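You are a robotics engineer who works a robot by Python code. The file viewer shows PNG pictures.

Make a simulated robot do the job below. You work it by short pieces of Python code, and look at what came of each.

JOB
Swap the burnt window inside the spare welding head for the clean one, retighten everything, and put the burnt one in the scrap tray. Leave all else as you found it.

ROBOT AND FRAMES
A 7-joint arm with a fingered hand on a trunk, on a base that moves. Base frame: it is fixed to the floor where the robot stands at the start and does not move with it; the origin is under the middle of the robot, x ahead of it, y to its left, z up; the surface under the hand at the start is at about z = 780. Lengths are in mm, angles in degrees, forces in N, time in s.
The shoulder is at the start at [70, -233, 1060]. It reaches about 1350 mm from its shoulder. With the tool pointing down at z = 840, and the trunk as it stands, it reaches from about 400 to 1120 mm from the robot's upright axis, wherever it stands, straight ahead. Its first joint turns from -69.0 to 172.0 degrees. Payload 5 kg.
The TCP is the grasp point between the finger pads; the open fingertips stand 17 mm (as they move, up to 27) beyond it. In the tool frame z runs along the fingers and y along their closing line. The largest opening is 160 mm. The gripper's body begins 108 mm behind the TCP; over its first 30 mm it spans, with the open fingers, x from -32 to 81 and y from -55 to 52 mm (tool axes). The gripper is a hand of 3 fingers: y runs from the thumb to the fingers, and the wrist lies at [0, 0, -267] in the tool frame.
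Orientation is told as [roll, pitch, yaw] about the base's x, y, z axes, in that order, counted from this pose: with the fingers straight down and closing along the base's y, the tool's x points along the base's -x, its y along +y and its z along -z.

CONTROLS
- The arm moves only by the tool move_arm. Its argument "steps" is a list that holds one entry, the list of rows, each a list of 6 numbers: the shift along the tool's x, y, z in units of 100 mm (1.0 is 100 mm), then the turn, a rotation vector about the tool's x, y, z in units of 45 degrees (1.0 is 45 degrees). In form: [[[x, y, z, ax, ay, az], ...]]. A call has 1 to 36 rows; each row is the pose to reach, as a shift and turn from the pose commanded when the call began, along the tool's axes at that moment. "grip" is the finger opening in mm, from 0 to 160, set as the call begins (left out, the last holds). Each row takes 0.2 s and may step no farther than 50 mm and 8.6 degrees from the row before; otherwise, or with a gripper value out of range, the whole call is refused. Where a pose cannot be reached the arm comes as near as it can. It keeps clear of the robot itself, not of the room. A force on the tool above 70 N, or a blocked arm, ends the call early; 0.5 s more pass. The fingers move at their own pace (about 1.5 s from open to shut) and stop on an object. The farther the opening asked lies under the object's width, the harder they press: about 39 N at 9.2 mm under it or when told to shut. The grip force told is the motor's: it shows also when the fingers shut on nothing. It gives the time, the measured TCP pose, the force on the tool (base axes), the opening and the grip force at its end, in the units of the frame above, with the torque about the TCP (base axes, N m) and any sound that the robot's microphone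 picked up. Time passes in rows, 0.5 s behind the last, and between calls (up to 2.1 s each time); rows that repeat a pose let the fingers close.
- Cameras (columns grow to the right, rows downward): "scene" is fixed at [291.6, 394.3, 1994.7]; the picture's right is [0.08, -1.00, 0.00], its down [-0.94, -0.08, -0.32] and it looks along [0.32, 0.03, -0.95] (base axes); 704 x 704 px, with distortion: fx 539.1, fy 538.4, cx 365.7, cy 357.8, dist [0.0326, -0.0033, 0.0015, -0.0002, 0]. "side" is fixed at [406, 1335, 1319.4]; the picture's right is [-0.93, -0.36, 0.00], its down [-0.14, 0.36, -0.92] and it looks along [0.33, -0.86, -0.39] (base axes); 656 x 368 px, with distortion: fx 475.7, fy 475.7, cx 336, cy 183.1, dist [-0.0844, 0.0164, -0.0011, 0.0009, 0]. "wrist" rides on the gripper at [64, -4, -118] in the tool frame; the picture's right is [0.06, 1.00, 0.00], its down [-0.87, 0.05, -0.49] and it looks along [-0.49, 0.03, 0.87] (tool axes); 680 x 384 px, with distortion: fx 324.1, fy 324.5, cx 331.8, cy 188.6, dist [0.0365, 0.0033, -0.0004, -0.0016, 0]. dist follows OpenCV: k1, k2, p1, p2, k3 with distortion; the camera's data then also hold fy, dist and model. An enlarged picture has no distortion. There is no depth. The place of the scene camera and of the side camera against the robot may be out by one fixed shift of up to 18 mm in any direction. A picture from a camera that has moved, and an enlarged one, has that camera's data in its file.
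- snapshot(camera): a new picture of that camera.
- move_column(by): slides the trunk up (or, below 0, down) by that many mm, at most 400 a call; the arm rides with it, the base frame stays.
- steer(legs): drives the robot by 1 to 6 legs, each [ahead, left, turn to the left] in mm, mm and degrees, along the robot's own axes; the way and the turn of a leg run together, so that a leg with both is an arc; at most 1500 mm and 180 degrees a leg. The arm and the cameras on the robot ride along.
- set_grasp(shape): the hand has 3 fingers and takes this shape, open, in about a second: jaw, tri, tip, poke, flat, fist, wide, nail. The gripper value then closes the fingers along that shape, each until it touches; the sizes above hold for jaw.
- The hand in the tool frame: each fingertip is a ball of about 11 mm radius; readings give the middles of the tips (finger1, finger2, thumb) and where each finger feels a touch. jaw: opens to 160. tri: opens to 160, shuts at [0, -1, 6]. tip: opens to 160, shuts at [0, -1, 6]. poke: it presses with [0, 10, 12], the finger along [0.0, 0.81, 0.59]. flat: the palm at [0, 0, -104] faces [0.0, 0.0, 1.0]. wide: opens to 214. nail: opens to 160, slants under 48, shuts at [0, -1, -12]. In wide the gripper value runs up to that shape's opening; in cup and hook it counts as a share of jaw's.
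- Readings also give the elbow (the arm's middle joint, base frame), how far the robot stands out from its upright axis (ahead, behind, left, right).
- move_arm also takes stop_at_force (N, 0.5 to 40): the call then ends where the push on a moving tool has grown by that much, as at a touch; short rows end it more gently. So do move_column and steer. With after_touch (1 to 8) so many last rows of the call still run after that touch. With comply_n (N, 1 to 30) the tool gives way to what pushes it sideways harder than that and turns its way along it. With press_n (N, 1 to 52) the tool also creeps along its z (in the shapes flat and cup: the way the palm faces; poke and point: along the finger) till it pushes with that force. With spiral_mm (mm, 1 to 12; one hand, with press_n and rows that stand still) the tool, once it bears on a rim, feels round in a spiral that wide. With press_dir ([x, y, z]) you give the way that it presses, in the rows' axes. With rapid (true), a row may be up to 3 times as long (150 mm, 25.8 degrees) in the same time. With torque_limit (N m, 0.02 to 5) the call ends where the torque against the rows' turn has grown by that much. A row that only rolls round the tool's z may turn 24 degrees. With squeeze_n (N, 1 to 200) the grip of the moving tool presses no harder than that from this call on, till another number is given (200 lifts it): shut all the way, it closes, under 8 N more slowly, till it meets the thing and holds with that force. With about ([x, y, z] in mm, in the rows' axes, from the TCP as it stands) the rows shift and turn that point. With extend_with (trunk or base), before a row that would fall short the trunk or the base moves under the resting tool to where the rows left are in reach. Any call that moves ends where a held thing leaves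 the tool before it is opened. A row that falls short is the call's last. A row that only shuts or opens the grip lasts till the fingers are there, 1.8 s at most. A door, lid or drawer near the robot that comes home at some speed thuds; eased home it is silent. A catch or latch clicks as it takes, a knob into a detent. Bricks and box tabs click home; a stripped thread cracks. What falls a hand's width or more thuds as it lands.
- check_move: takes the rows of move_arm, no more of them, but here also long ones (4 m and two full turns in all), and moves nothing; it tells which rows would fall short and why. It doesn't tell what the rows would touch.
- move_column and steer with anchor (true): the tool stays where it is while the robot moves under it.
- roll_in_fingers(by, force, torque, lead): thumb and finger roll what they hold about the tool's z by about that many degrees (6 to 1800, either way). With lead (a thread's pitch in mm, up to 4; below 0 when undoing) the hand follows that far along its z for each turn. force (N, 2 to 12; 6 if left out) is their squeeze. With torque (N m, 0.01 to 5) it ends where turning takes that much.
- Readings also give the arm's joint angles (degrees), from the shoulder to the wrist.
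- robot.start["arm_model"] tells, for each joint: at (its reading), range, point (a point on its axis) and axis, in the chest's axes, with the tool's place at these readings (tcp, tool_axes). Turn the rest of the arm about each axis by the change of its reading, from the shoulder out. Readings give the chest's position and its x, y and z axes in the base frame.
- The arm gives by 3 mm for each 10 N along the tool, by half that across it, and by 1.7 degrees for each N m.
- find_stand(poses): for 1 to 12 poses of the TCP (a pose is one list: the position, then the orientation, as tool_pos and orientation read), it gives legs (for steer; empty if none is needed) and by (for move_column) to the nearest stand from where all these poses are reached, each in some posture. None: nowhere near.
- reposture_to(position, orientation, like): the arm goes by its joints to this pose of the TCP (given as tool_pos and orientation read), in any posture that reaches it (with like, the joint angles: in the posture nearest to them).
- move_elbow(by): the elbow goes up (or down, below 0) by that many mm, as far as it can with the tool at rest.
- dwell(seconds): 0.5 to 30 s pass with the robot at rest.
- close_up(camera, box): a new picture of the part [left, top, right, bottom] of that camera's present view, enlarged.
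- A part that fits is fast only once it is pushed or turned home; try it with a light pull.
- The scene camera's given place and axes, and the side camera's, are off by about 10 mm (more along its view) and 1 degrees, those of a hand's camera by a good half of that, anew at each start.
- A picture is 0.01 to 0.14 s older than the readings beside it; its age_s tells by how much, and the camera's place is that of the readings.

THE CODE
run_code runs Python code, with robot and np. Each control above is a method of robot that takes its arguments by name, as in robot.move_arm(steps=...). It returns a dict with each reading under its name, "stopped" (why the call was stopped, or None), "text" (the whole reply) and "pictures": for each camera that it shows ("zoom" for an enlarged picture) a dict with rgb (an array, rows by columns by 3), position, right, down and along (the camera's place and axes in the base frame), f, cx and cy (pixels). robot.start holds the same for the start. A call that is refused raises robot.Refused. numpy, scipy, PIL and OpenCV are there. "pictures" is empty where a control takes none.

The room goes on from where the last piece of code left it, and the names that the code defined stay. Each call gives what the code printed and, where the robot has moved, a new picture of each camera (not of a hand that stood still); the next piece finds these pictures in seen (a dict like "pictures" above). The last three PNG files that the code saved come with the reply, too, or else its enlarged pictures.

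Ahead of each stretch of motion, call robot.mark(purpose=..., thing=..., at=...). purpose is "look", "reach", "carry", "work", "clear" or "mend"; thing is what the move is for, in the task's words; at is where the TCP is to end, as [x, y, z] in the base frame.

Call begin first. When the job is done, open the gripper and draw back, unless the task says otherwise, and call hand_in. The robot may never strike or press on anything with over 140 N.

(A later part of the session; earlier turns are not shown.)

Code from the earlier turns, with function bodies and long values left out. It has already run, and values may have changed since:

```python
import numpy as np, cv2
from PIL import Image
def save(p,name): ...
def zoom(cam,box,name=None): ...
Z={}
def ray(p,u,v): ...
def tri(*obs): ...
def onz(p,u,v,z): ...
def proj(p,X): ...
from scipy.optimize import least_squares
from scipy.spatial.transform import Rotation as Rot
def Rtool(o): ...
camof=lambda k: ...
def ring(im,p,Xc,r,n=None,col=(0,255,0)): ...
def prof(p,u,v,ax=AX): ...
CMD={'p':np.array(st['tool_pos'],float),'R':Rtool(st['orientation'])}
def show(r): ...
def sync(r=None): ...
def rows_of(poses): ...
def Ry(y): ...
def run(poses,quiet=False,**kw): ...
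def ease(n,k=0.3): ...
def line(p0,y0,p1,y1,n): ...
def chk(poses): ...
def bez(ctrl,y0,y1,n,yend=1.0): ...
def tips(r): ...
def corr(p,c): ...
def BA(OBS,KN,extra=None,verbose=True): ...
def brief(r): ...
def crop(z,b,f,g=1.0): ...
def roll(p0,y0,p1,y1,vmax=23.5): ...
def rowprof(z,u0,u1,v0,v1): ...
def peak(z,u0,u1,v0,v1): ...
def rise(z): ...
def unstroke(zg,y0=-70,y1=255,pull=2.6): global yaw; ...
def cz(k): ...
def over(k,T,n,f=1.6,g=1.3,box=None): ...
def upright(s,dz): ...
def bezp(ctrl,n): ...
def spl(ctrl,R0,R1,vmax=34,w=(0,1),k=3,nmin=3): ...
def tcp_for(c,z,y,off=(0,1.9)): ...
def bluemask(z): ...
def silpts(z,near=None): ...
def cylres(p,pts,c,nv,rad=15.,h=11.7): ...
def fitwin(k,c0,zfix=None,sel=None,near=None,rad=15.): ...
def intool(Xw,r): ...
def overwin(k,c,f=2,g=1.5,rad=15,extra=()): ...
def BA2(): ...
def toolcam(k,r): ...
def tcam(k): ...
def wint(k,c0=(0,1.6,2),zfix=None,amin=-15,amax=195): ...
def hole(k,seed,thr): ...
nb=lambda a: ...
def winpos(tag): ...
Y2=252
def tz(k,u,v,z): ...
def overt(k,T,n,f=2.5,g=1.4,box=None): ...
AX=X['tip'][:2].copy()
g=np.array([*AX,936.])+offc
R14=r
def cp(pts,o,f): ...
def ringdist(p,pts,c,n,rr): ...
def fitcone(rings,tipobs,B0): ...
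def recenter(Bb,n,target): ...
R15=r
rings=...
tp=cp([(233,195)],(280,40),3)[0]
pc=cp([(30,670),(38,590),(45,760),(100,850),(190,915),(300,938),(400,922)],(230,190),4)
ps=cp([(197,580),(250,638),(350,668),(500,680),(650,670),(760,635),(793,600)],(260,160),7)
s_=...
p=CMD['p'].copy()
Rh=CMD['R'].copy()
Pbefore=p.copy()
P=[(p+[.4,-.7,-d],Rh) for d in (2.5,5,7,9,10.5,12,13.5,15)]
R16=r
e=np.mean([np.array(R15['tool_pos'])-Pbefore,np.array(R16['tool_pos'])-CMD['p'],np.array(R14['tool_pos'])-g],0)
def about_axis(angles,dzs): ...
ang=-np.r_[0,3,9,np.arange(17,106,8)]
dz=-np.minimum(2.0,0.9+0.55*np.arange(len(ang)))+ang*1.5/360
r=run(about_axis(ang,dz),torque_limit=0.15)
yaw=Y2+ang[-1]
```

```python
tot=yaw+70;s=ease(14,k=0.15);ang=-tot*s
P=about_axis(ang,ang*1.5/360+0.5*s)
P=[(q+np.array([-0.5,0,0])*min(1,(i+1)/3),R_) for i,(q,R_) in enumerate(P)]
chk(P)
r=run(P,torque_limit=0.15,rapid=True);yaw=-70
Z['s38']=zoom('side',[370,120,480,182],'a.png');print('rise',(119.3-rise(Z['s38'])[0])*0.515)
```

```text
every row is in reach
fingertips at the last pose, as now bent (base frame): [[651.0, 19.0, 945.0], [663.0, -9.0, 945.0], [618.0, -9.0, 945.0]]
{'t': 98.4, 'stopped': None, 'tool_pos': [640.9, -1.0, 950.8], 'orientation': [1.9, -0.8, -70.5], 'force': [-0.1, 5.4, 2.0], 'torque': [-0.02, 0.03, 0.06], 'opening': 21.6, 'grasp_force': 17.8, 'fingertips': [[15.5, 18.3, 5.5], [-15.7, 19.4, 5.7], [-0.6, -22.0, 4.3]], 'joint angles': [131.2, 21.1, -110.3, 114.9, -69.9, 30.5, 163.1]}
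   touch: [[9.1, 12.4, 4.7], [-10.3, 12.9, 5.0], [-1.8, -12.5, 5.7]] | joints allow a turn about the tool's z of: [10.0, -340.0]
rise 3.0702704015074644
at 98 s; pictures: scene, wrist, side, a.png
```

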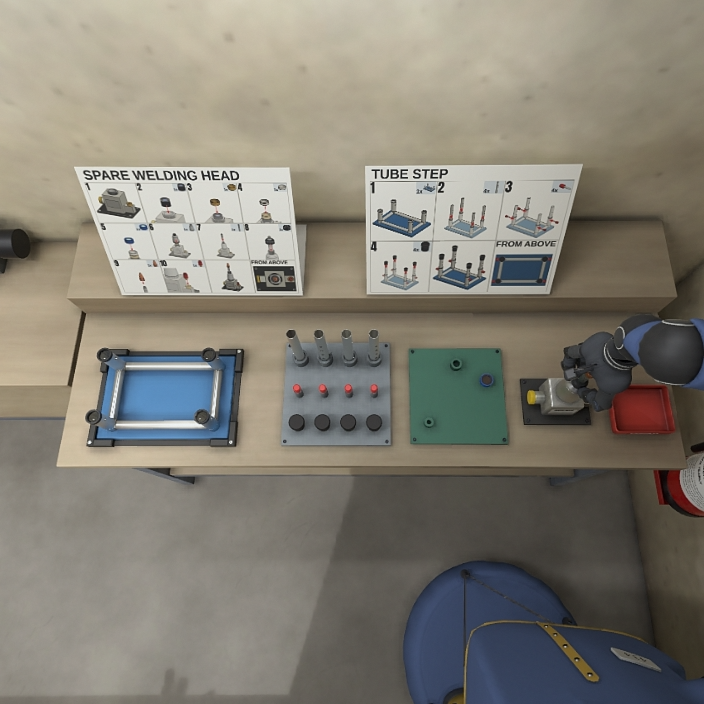

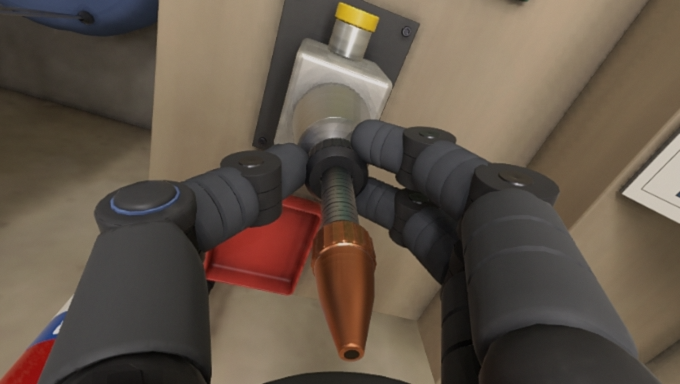

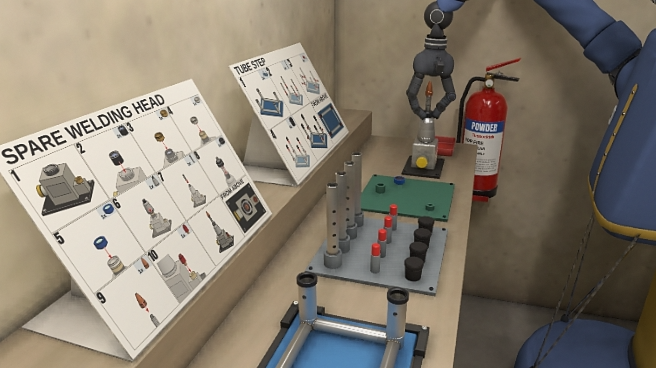

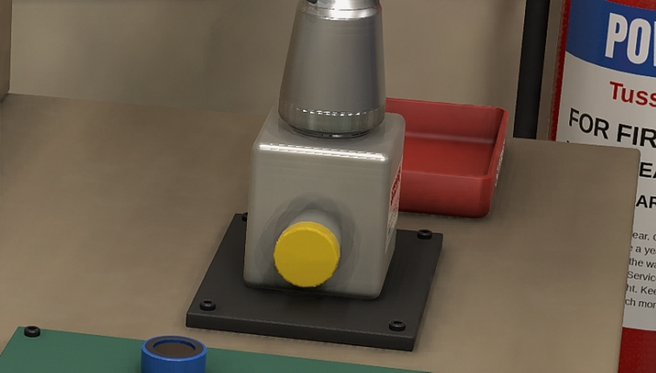

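```python
def instroke(zg,y0=255,y1=-70,ax=None):
    global yaw
    ax=AX if ax is None else ax
    robot.mark(purpose='reach',thing='cone of the spare welding head',at=[*ax,zg])
    r=run([(np.array([*ax,zg]),Ry(yaw))],grip=42,quiet=True) if TILT[0] else None
    P=([] if TILT[0] else [(np.array([*ax,zg]),Ry(yaw))])+roll([*ax,zg],yaw,[*ax,zg],y0);TILT[0]=False
    brief(run(P,grip=42,quiet=True));yaw=y0
    robot.mark(purpose='work',thing='cone of the spare welding head',at=[*ax,zg-1.35])
    brief(run([(CMD['p'].copy(),CMD['R'])]*3,grip=0,squeeze_n=22,quiet=True))
    r=run(roll(CMD['p'],y0,[*ax,zg+1.5*(y1-y0)/360-0.3],y1),torque_limit=0.15)
    yaw=y1
    z=zoom('side',[370,120,480,182],'a.png');print('rise',(119.3-rise(z)[0])*0.515)
TILT=[True]
instroke(952.0,ax=AX+[0,0.3])
```

```text
103.1 None [642.6, -1.9, 952.1] [0.1, -0.2, -104.9] F [0.9, -0.1, 0.3] T [0.01, 0.0, 0.03] op 42.8 0.0 
105.0 None [643.6, -1.0, 950.6] [0.2, -0.1, -105.0] F [1.7, 0.3, 0.2] T [0.01, -0.04, 0.0] op 20.4 21.7 
{'t': 108.8, 'stopped': None, 'tool_pos': [643.0, -0.2, 949.5], 'orientation': [-0.2, -0.1, -69.9], 'force': [0.6, 1.5, 0.6], 'torque': [0.0, -0.09, 0.0], 'opening': 19.9, 'grasp_force': 21.9, 'fingertips': [[15.0, 14.9, 7.1], [-14.6, 16.7, 6.3], [0.3, -25.1, 4.5]], 'joint angles': [130.3, 20.7, -110.2, 113.1, -70.9, 32.4, 161.1]}
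   touch: [[11.0, 8.9, 7.1], [-11.2, 9.3, 6.0], [0.3, -16.5, 4.1]] | joints allow a turn about the tool's z of: [10.0, -340.0]
rise 1.6476543624161066
at 109 s; pictures: scene, wrist, side, a.png
```

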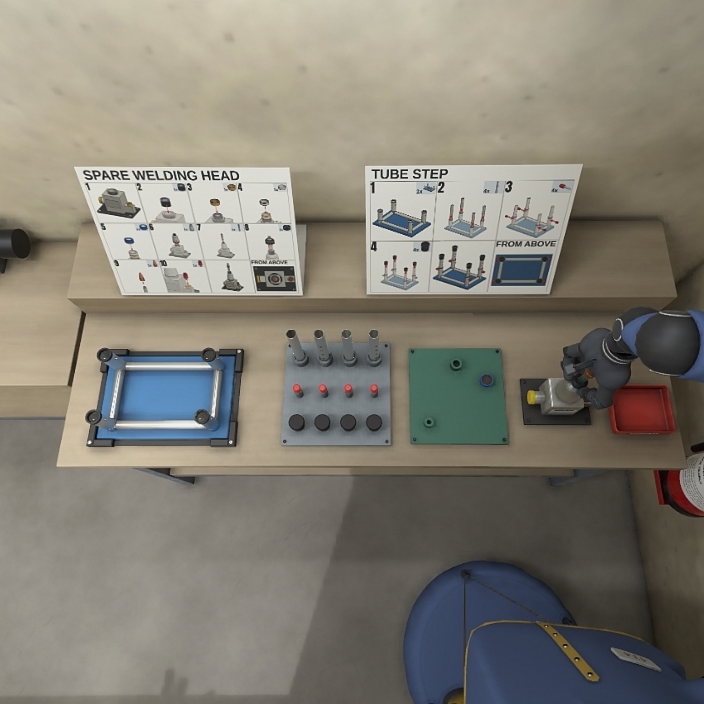

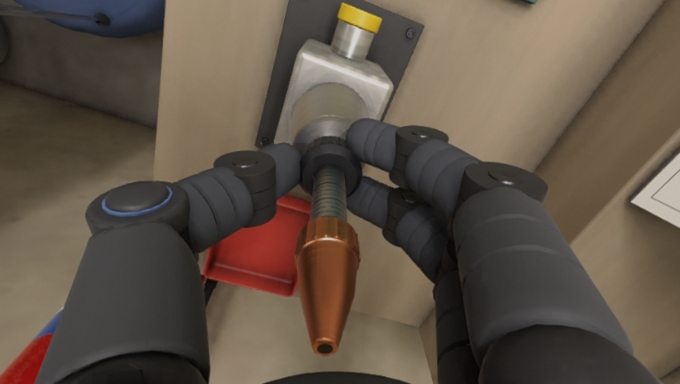

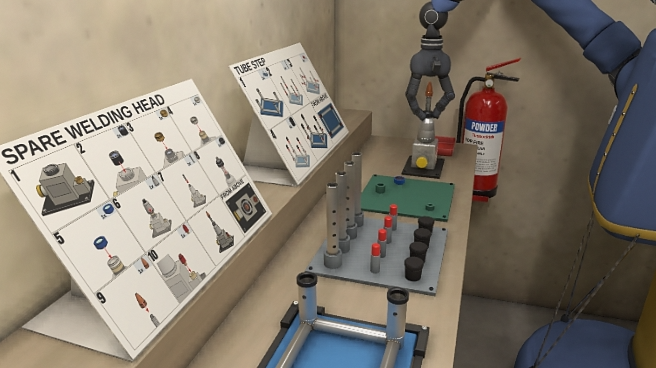

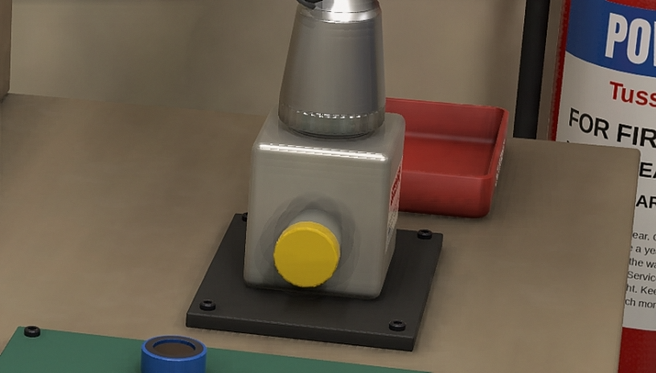

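```python
instroke(950.6,ax=AX+[-0.6,0.3])
```

```text
113.7 None [641.8, -1.3, 949.1] [0.2, -0.2, -105.1] F [-0.5, 0.1, 0.0] T [0.01, 0.03, 0.02] op 43.0 0.1 
115.4 None [641.8, -0.8, 949.1] [0.1, -0.1, -105.1] F [0.6, -0.4, -0.7] T [0.0, -0.04, -0.03] op 23.4 15.6 
{'t': 119.2, 'stopped': None, 'tool_pos': [642.5, -1.7, 948.4], 'orientation': [0.3, -0.1, -70.5], 'force': [-1.4, 0.4, 0.5], 'torque': [-0.02, 0.05, 0.03], 'opening': 22.3, 'grasp_force': 16.4, 'fingertips': [[15.2, 17.7, 5.8], [-14.3, 17.5, 4.7], [-0.1, -24.7, 4.8]], 'joint angles': [129.8, 21.2, -109.4, 113.5, -71.4, 31.6, 161.7]}
   touch: [[10.0, 10.5, 6.0], [-9.0, 11.6, 4.6], [1.2, -15.4, 3.9]] | joints allow a turn about the tool's z of: [10.0, -340.0]
rise 0.4714831430610088
at 119 s; pictures: scene, wrist, side, a.png
```

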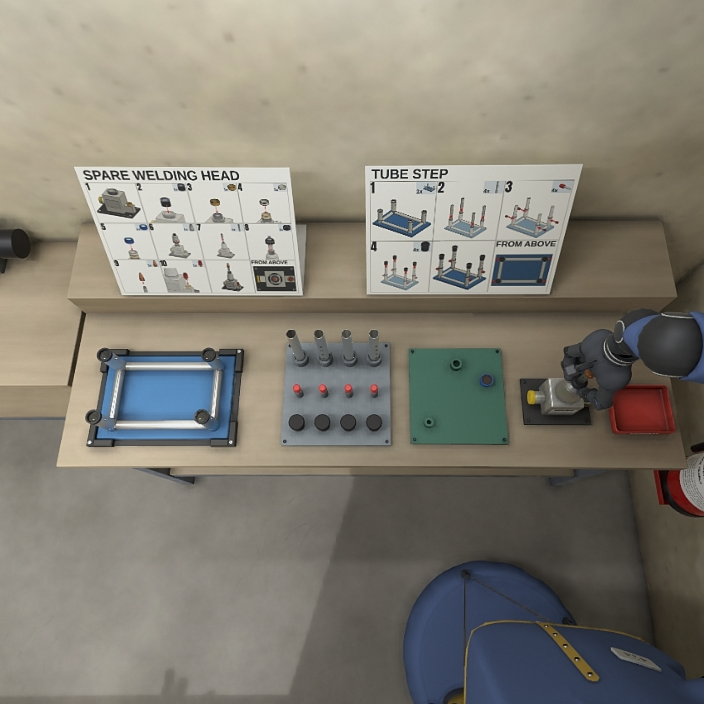

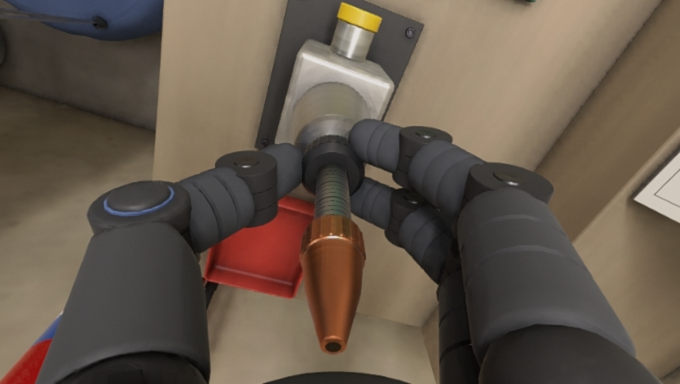

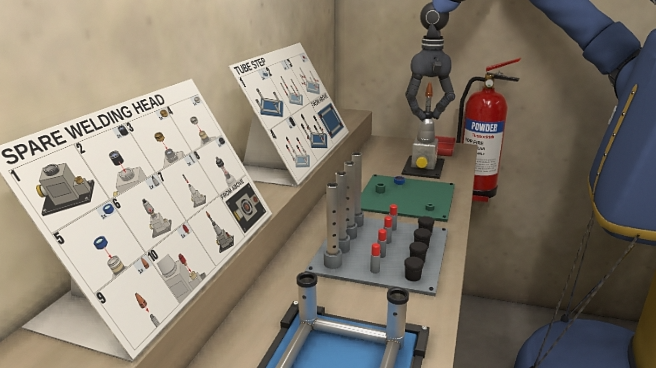

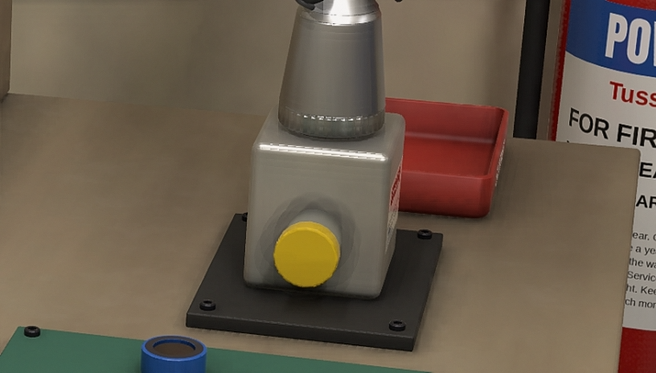

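```python
ax=AX+[-0.6,0.3];p=CMD['p'].copy()
robot.mark(purpose='reach',thing='cone of the spare welding head',at=[*ax,936.3])
P=[(p,Ry(-70))]+roll(p,-70,[*ax,936.3],130)
r=run(P,grip=50,stop_at_force=4);yaw=130
if not r['stopped']:
    robot.mark(purpose='work',thing='cone of the spare welding head',at=[*ax,936])
    r=run([(CMD['p'].copy(),CMD['R'])]*4,grip=0,squeeze_n=34)
Z['s39']=zoom('side',[370,78,480,140],'a.png')
Z['w41']=zoom('wrist',[220,70,460,230],'b.png')
```

```text
{'t': 122.8, 'stopped': None, 'tool_pos': [641.8, -1.9, 936.0], 'orientation': [0.1, 0.0, 129.9], 'force': [-0.3, 0.2, 0.7], 'torque': [0.02, 0.02, 0.0], 'opening': 49.8, 'grasp_force': 0.1, 'fingertips': [[14.9, 35.2, 6.0], [-15.4, 35.5, 6.4], [0.1, -37.2, 5.2]], 'joint angles': [142.0, 14.9, -127.6, 115.3, -49.9, 36.4, -33.4]}
   joints allow a turn about the tool's z of: [210.0, -140.0]
{'t': 124.6, 'stopped': None, 'tool_pos': [642.1, -2.4, 936.2], 'orientation': [0.0, 0.0, 129.6], 'force': [0.9, -1.7, 3.2], 'torque': [-0.01, 0.01, -0.04], 'opening': 28.9, 'grasp_force': 30.2, 'fingertips': [[14.9, 19.8, 4.4], [-15.4, 21.2, 5.7], [-0.2, -23.9, 1.3]], 'joint angles': [142.0, 15.0, -127.5, 115.2, -50.0, 36.5, -33.2]}
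   mean force: [0.32, -0.36, 0.8] | touch: [[8.1, 17.3, 15.2], [-9.2, 17.1, 13.0], [-1.0, -17.4, 5.6]] | joints allow a turn about the tool's z of: [210.0, -140.0]
at 125 s; pictures: scene, wrist, side, a.png, b.png
```

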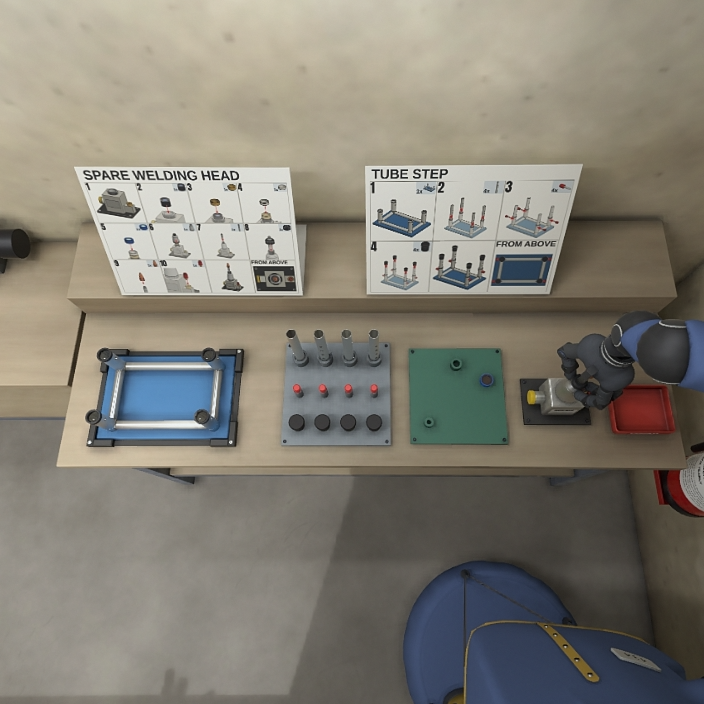

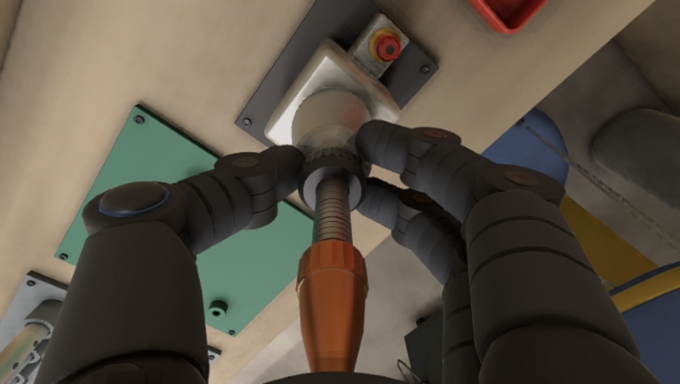

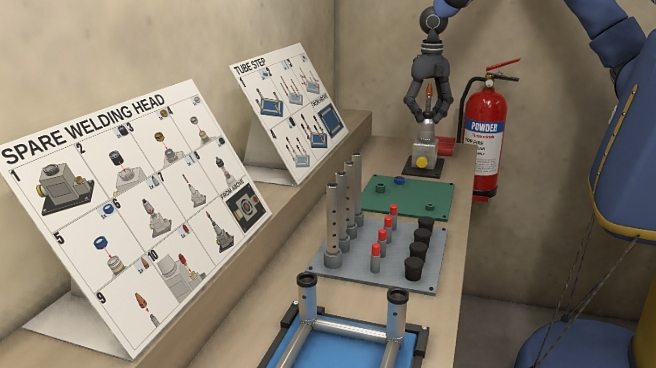

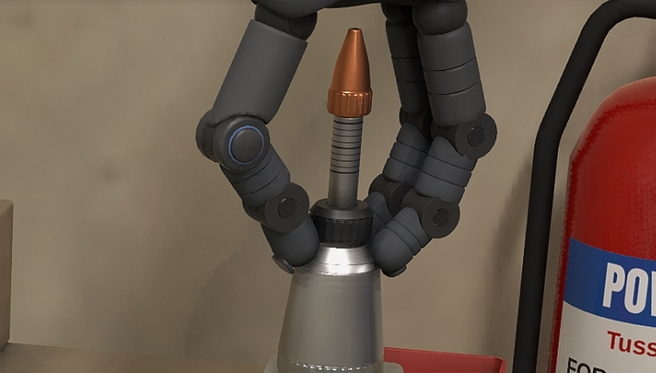

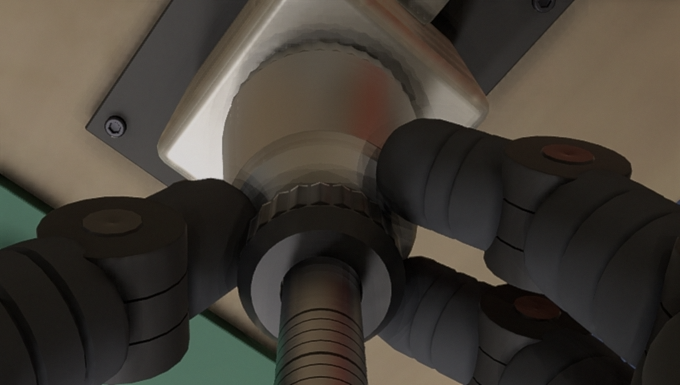

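```python
P=[(np.array([*ax,936.3-min(1.2,0.3*i)-6*i*1.5/360]),Ry(130-6*i)) for i in range(1,33)]
r=run(P,torque_limit=0.17)
Z['s40']=zoom('side',[370,120,480,182],'a.png');print('rise',(119.3-rise(Z['s40'])[0])*0.515)
Z['w42']=zoom('wrist',[220,70,460,230],'b.png')
```

```text
{'t': 128.8, 'stopped': 'stopped in row 19: the torque grew by the amount asked; the commanded pose is now the measured one', 'tool_pos': [641.0, -1.2, 938.0], 'orientation': [0.5, 0.2, 27.0], 'force': [-0.5, 1.2, 1.1], 'torque': [0.17, -0.04, -0.22], 'opening': 26.6, 'grasp_force': 33.9, 'fingertips': [[15.2, 19.2, 6.4], [-14.9, 19.8, 6.6], [-0.2, -24.0, 1.7]], 'joint angles': [134.6, 19.4, -117.3, 114.6, -62.1, 33.7, 66.5]}
   touch: [[8.9, 16.0, 15.6], [-10.2, 16.6, 14.0], [-0.6, -15.6, 3.8]] | joints allow a turn about the tool's z of: [110.0, -250.0] | stopped in row 19: the torque grew by the amount asked; the commanded pose is now the measured one
rise 0.0424751895812674
at 129 s; pictures: scene, wrist, side, a.png, b.png
```

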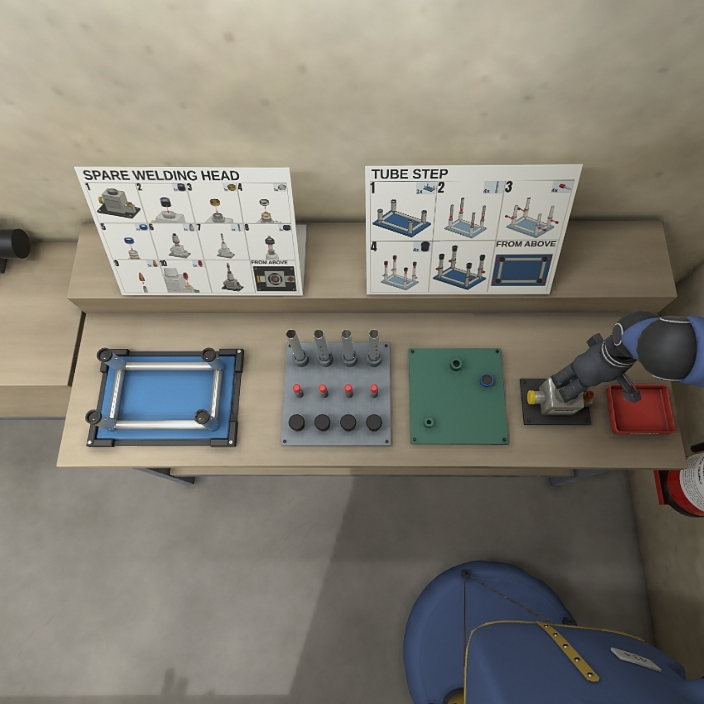

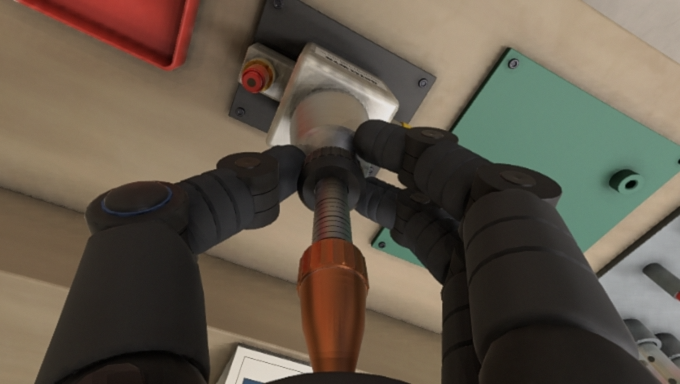

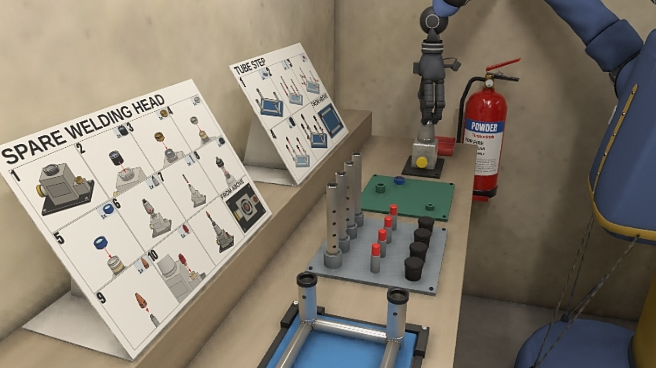

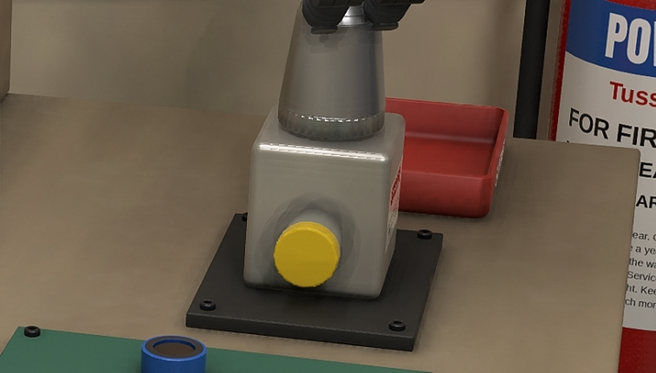

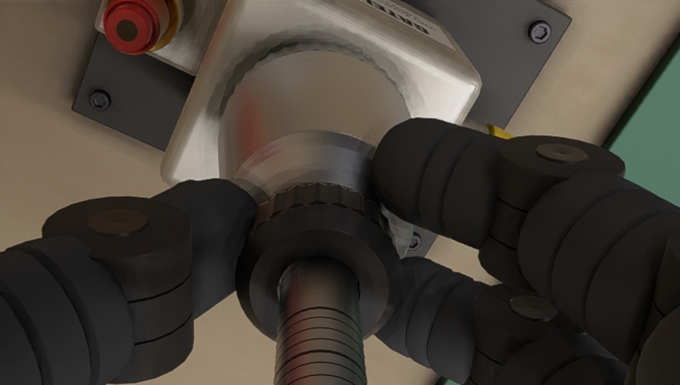

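```python
p=CMD['p'].copy();Rb=CMD['R'].copy();a=0
Z['w42b']=zoom('wrist',[220,70,460,230])
def turnstep(a,dz=-2.0):
    Rz=Rot.from_euler('z',a,degrees=True).as_matrix()
    r=run([(p+[0,0,dz],Rz@Rb)]*2,quiet=True);brief(r);ex=[l for l in r['text'].split('\n') if 'sound' in l or 'hear' in l or 'mean' in l]
    if ex: print('   ',ex)
    return r['torque'][2]
for i in range(6):
    a-=3.0 if i else 4.0
    t=turnstep(a)
    if t>0.40: break
Z['w43']=zoom('wrist',[220,70,460,230])
Image.fromarray(np.vstack([crop(Z[k],[200,30,440,240],3,2.0) for k in ('w42b','w43')])).save('a.png')
```

```text
129.3 None [639.5, -1.5, 937.9] [0.5, 0.5, 23.6] F [-1.2, 0.0, 6.0] T [0.21, 0.14, 0.25] op 26.3 33.8 
129.8 None [639.4, -1.4, 937.9] [0.6, 0.5, 20.7] F [-4.4, -0.7, 6.5] T [0.17, 0.14, 0.3] op 26.3 35.0 
130.4 None [639.3, -1.4, 938.0] [0.7, 0.1, 17.9] F [-3.8, 1.9, 6.4] T [0.07, 0.14, 0.31] op 26.2 34.2 
130.8 None [639.2, -1.1, 938.0] [0.6, 0.6, 15.2] F [-4.1, 1.3, 5.7] T [0.1, 0.17, 0.31] op 26.1 33.7 
131.3 None [639.2, -1.0, 938.0] [0.6, 0.4, 12.3] F [-6.7, 2.9, 5.1] T [0.18, 0.18, 0.34] op 25.9 34.1 
131.9 None [639.6, -2.5, 936.6] [0.8, 0.4, 9.0] F [-4.5, 2.7, 5.6] T [0.17, 0.14, 0.39] op 25.8 33.9
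at 132 s; pictures: scene, wrist, side, a.png
```

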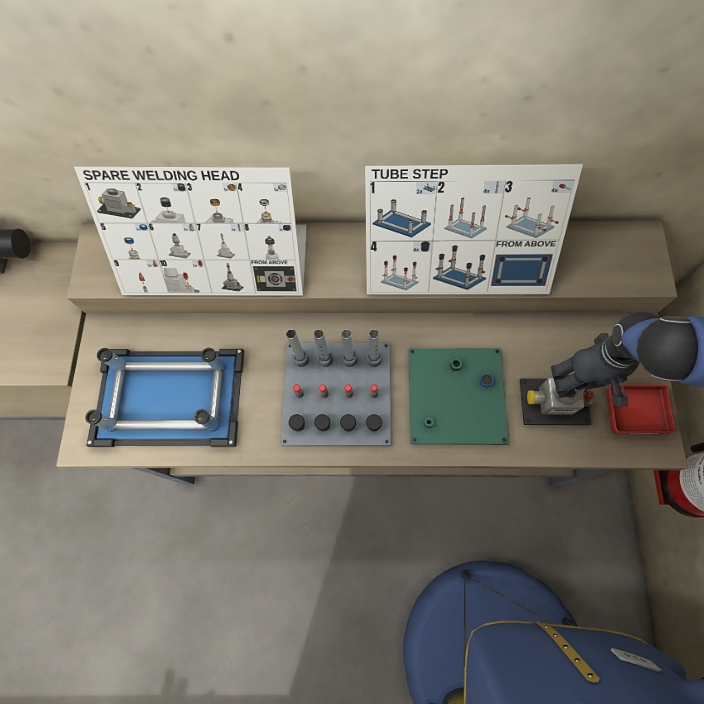

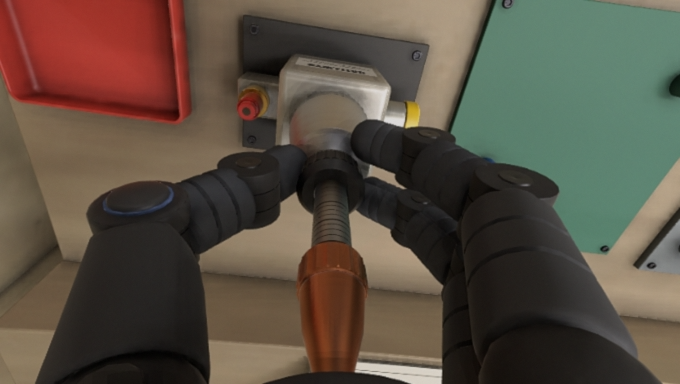

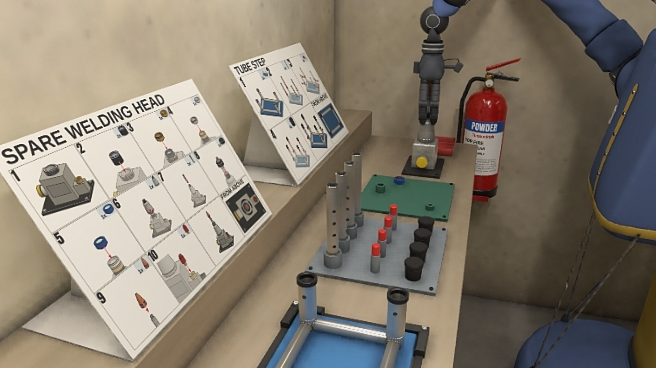

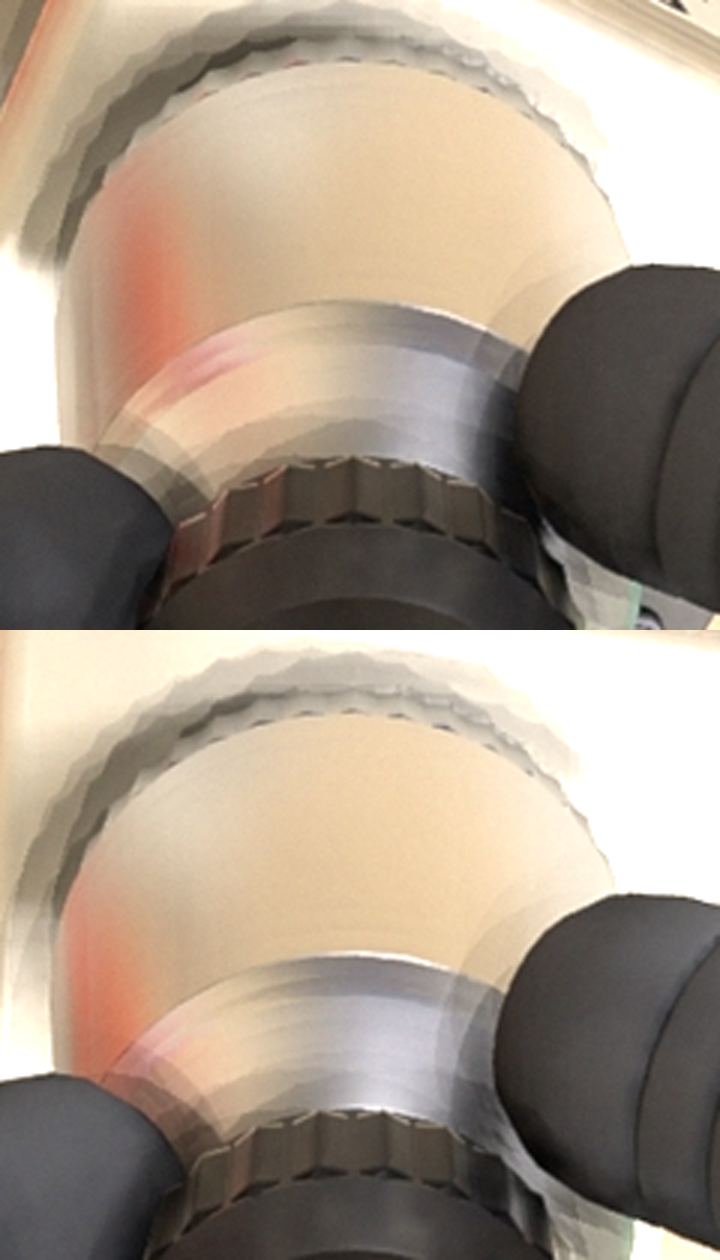

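```python
for i in range(4):
    a-=3.5
    t=turnstep(a)
    if t>0.48: break
Z['w44']=zoom('wrist',[220,70,460,230])
Image.fromarray(np.vstack([crop(Z[k],[200,30,440,240],3,2.0) for k in ('w43','w44')])).save('a.png')
Z['s41']=zoom('side',[370,120,480,182]);print('rise',(119.3-rise(Z['s41'])[0])*0.515)
Image.fromarray(np.vstack([crop(Z[k],[260,90,400,160],7,1.3) for k in ('s2','s41')])).save('c.png')
```

```text
132.3 None [638.2, -1.1, 938.1] [0.6, 0.2, 5.8] F [-7.6, 2.7, 5.2] T [0.18, 0.2, 0.51] op 25.7 33.8 
rise -0.02067569051440465
at 132 s; pictures: scene, wrist, side, a.png, c.png
```

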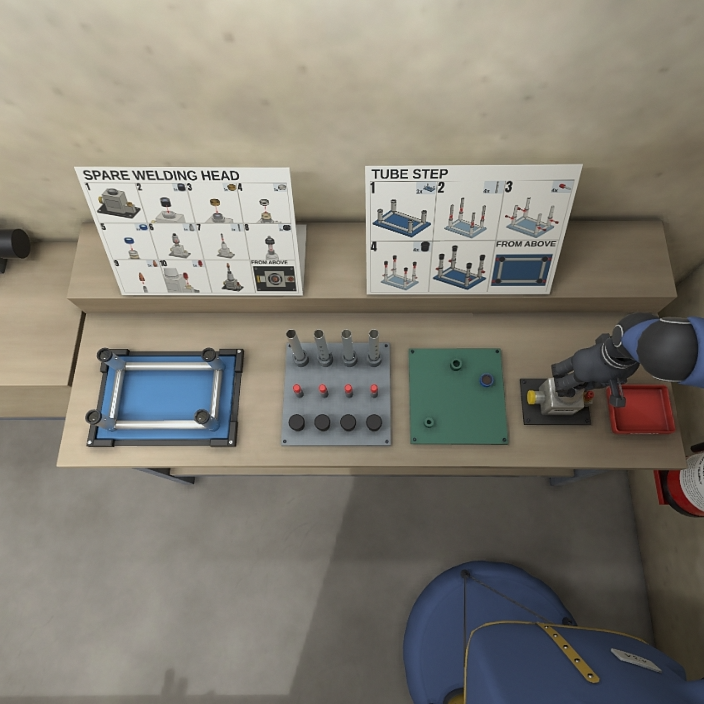

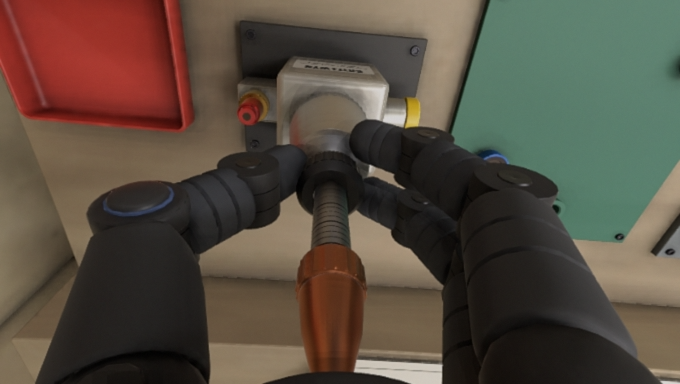

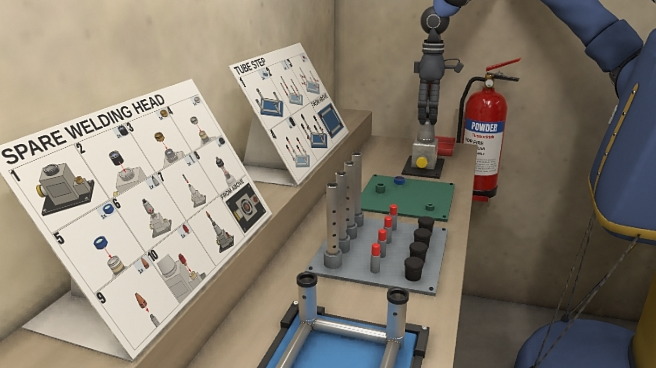

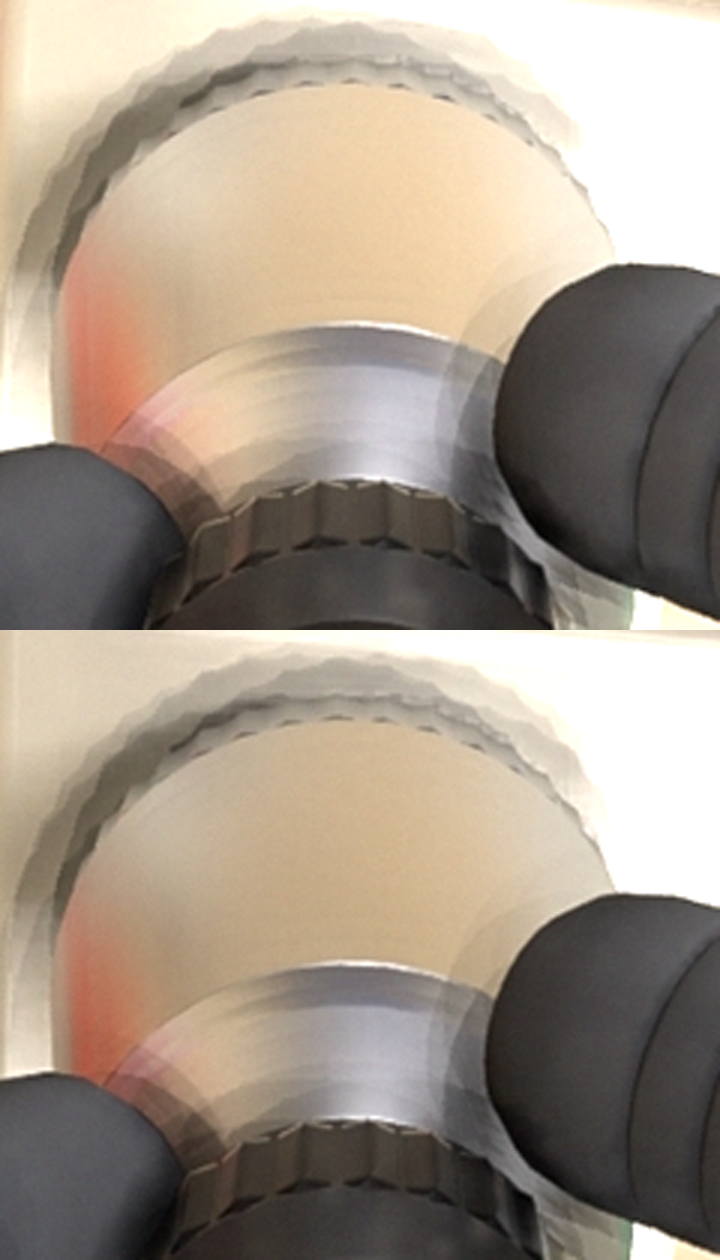

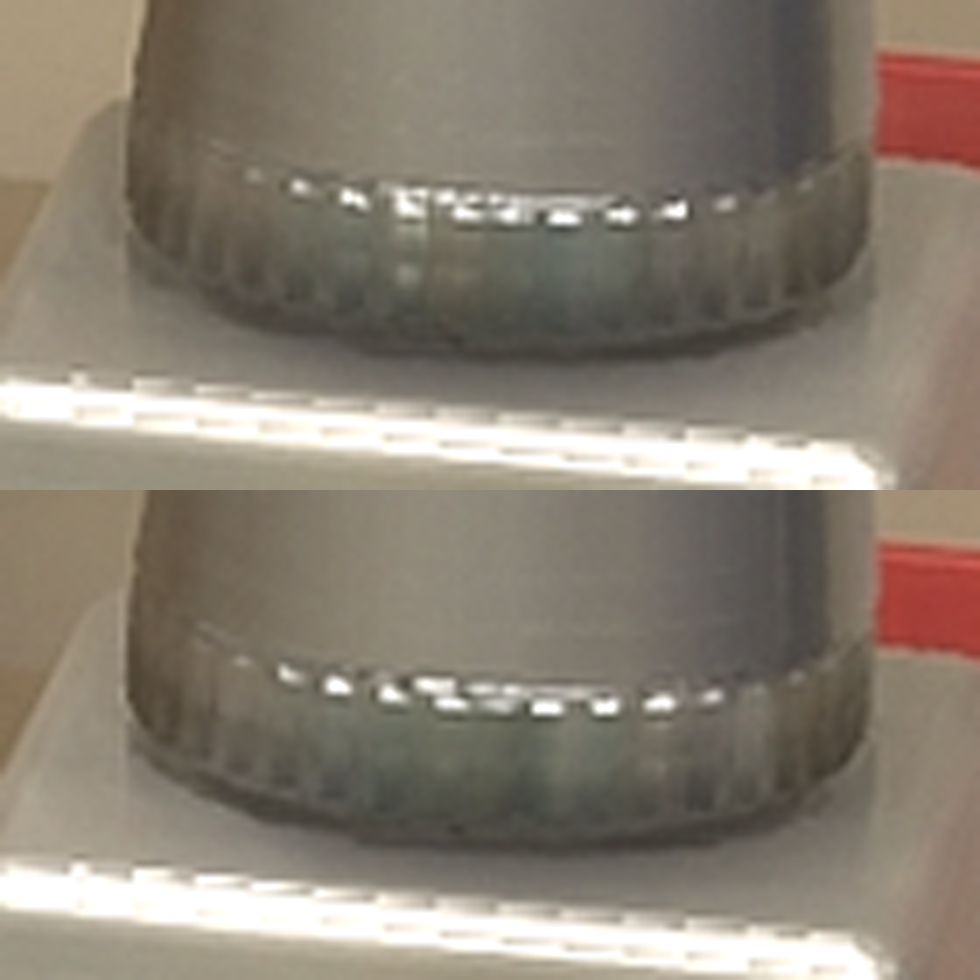

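```python
CMD['p']=CMD['p']+[-0.8,-0.3,0];p=CMD['p'].copy();Rb=CMD['R'].copy();yaw=6
robot.mark(purpose='reach',thing='lock nut of the spare welding head',at=[*AX,949.5])
gN=tcp_for(AX,949.3,yaw,off=(0,1.0))
P=[(p+[.5,0,1.5],Rb),(np.array([*gN[:2],940]),Ry(yaw)),(np.array([*gN[:2],946]),Ry(yaw)),(gN,Ry(yaw))]
brief(run(P,grip=42,quiet=True))
robot.mark(purpose='work',thing='lock nut of the spare welding head',at=list(gN))
r=run([(gN,Ry(yaw))]*4,grip=0,squeeze_n=20);t0=r['torque'][2]
Z['w45']=zoom('wrist',[220,70,460,230])
for i in range(3):
    yaw-=1.7
    r=run([(gN,Ry(yaw))]*2,quiet=True);brief(r)
    if r['torque'][2]>0.21: break
Z['w46']=zoom('wrist',[220,70,460,230])
Image.fromarray(np.vstack([crop(Z[k],[200,10,440,220],3,2.0) for k in ('w45','w46')])).save('a.png')
```

```text
133.5 None [642.3, -2.0, 948.1] [0.0, -0.3, 6.4] F [0.8, 0.2, 0.8] T [-0.01, -0.01, -0.01] op 43.6 0.0 
{'t': 135.9, 'stopped': None, 'tool_pos': [642.5, -1.9, 947.1], 'orientation': [0.1, -0.3, 6.3], 'force': [0.2, 0.4, 0.1], 'torque': [0.04, 0.02, 0.01], 'opening': 21.6, 'grasp_force': 13.3, 'fingertips': [[15.3, 19.1, 5.9], [-15.1, 17.8, 5.5], [-0.3, -24.2, 4.3]], 'joint angles': [133.9, 19.7, -115.2, 114.0, -65.0, 33.5, 86.3]}
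   mean force: [0.01, 0.08, 0.19] | touch: [[11.7, 11.9, 5.1], [-10.2, 11.5, 5.4], [0.1, -14.0, 3.8]] | joints allow a turn about the tool's z of: [90.0, -270.0]
136.8 None [642.4, -1.8, 947.2] [-0.3, -0.1, 4.7] F [1.0, 0.5, 0.6] T [-0.02, -0.02, 0.02] op 21.3 17.2 
137.5 None [642.4, -1.9, 947.1] [-0.1, -0.1, 3.2] F [1.9, 1.0, 0.2] T [-0.02, -0.01, 0.1] op 21.1 20.1 
138.2 None [642.6, -2.0, 947.3] [0.0, 0.0, 1.4] F [1.2, -1.3, -0.1] T [0.02, 0.0, 0.14] op 20.5 19.9
at 138 s; pictures: scene, wrist, side, a.png
```

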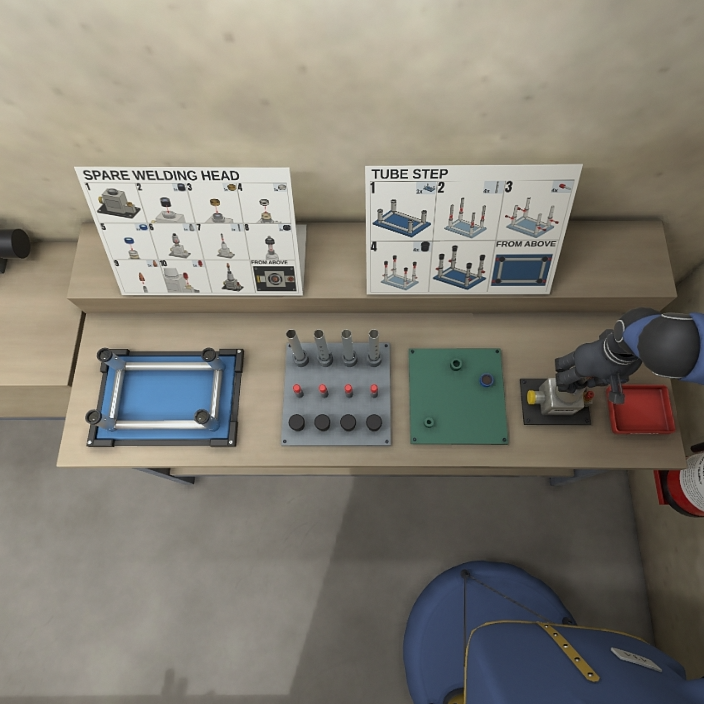

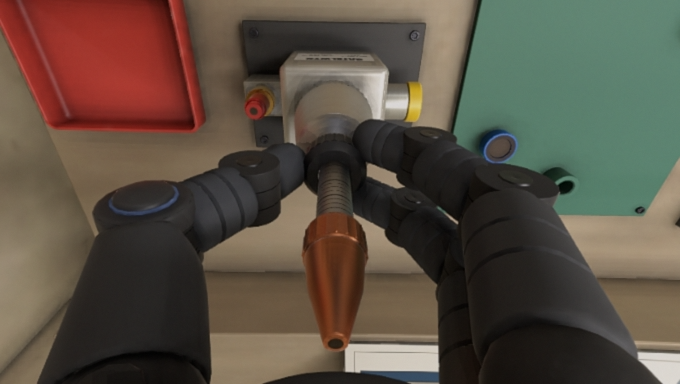

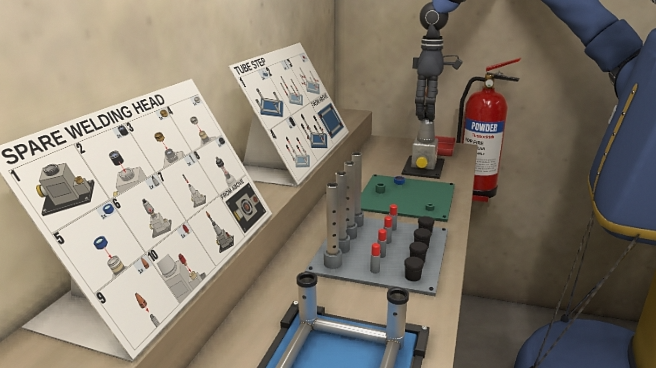

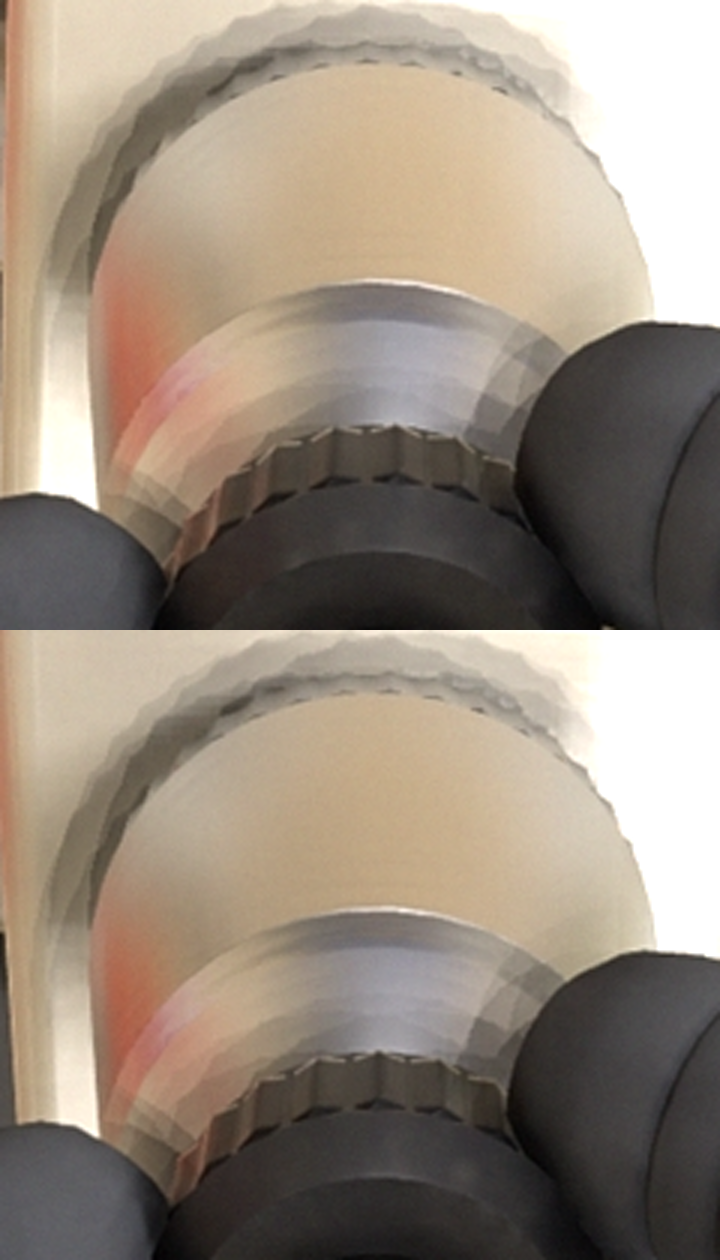

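```python
yaw-=4
r=run([(gN,Ry(yaw+2)),(gN,Ry(yaw)),(gN,Ry(yaw))],quiet=True);brief(r);print(r['text'].count('crack'))
Z['w47']=zoom('wrist',[220,70,460,230])
Image.fromarray(np.vstack([crop(Z[k],[200,10,440,220],3,2.0) for k in ('w46','w47')])).save('a.png')
```

```text
138.9 None [642.6, -2.3, 947.5] [-0.2, 0.1, -2.3] F [1.1, -0.7, -0.1] T [0.02, -0.01, 0.19] op 20.0 20.5 
0
at 139 s; pictures: scene, wrist, side, a.png
```

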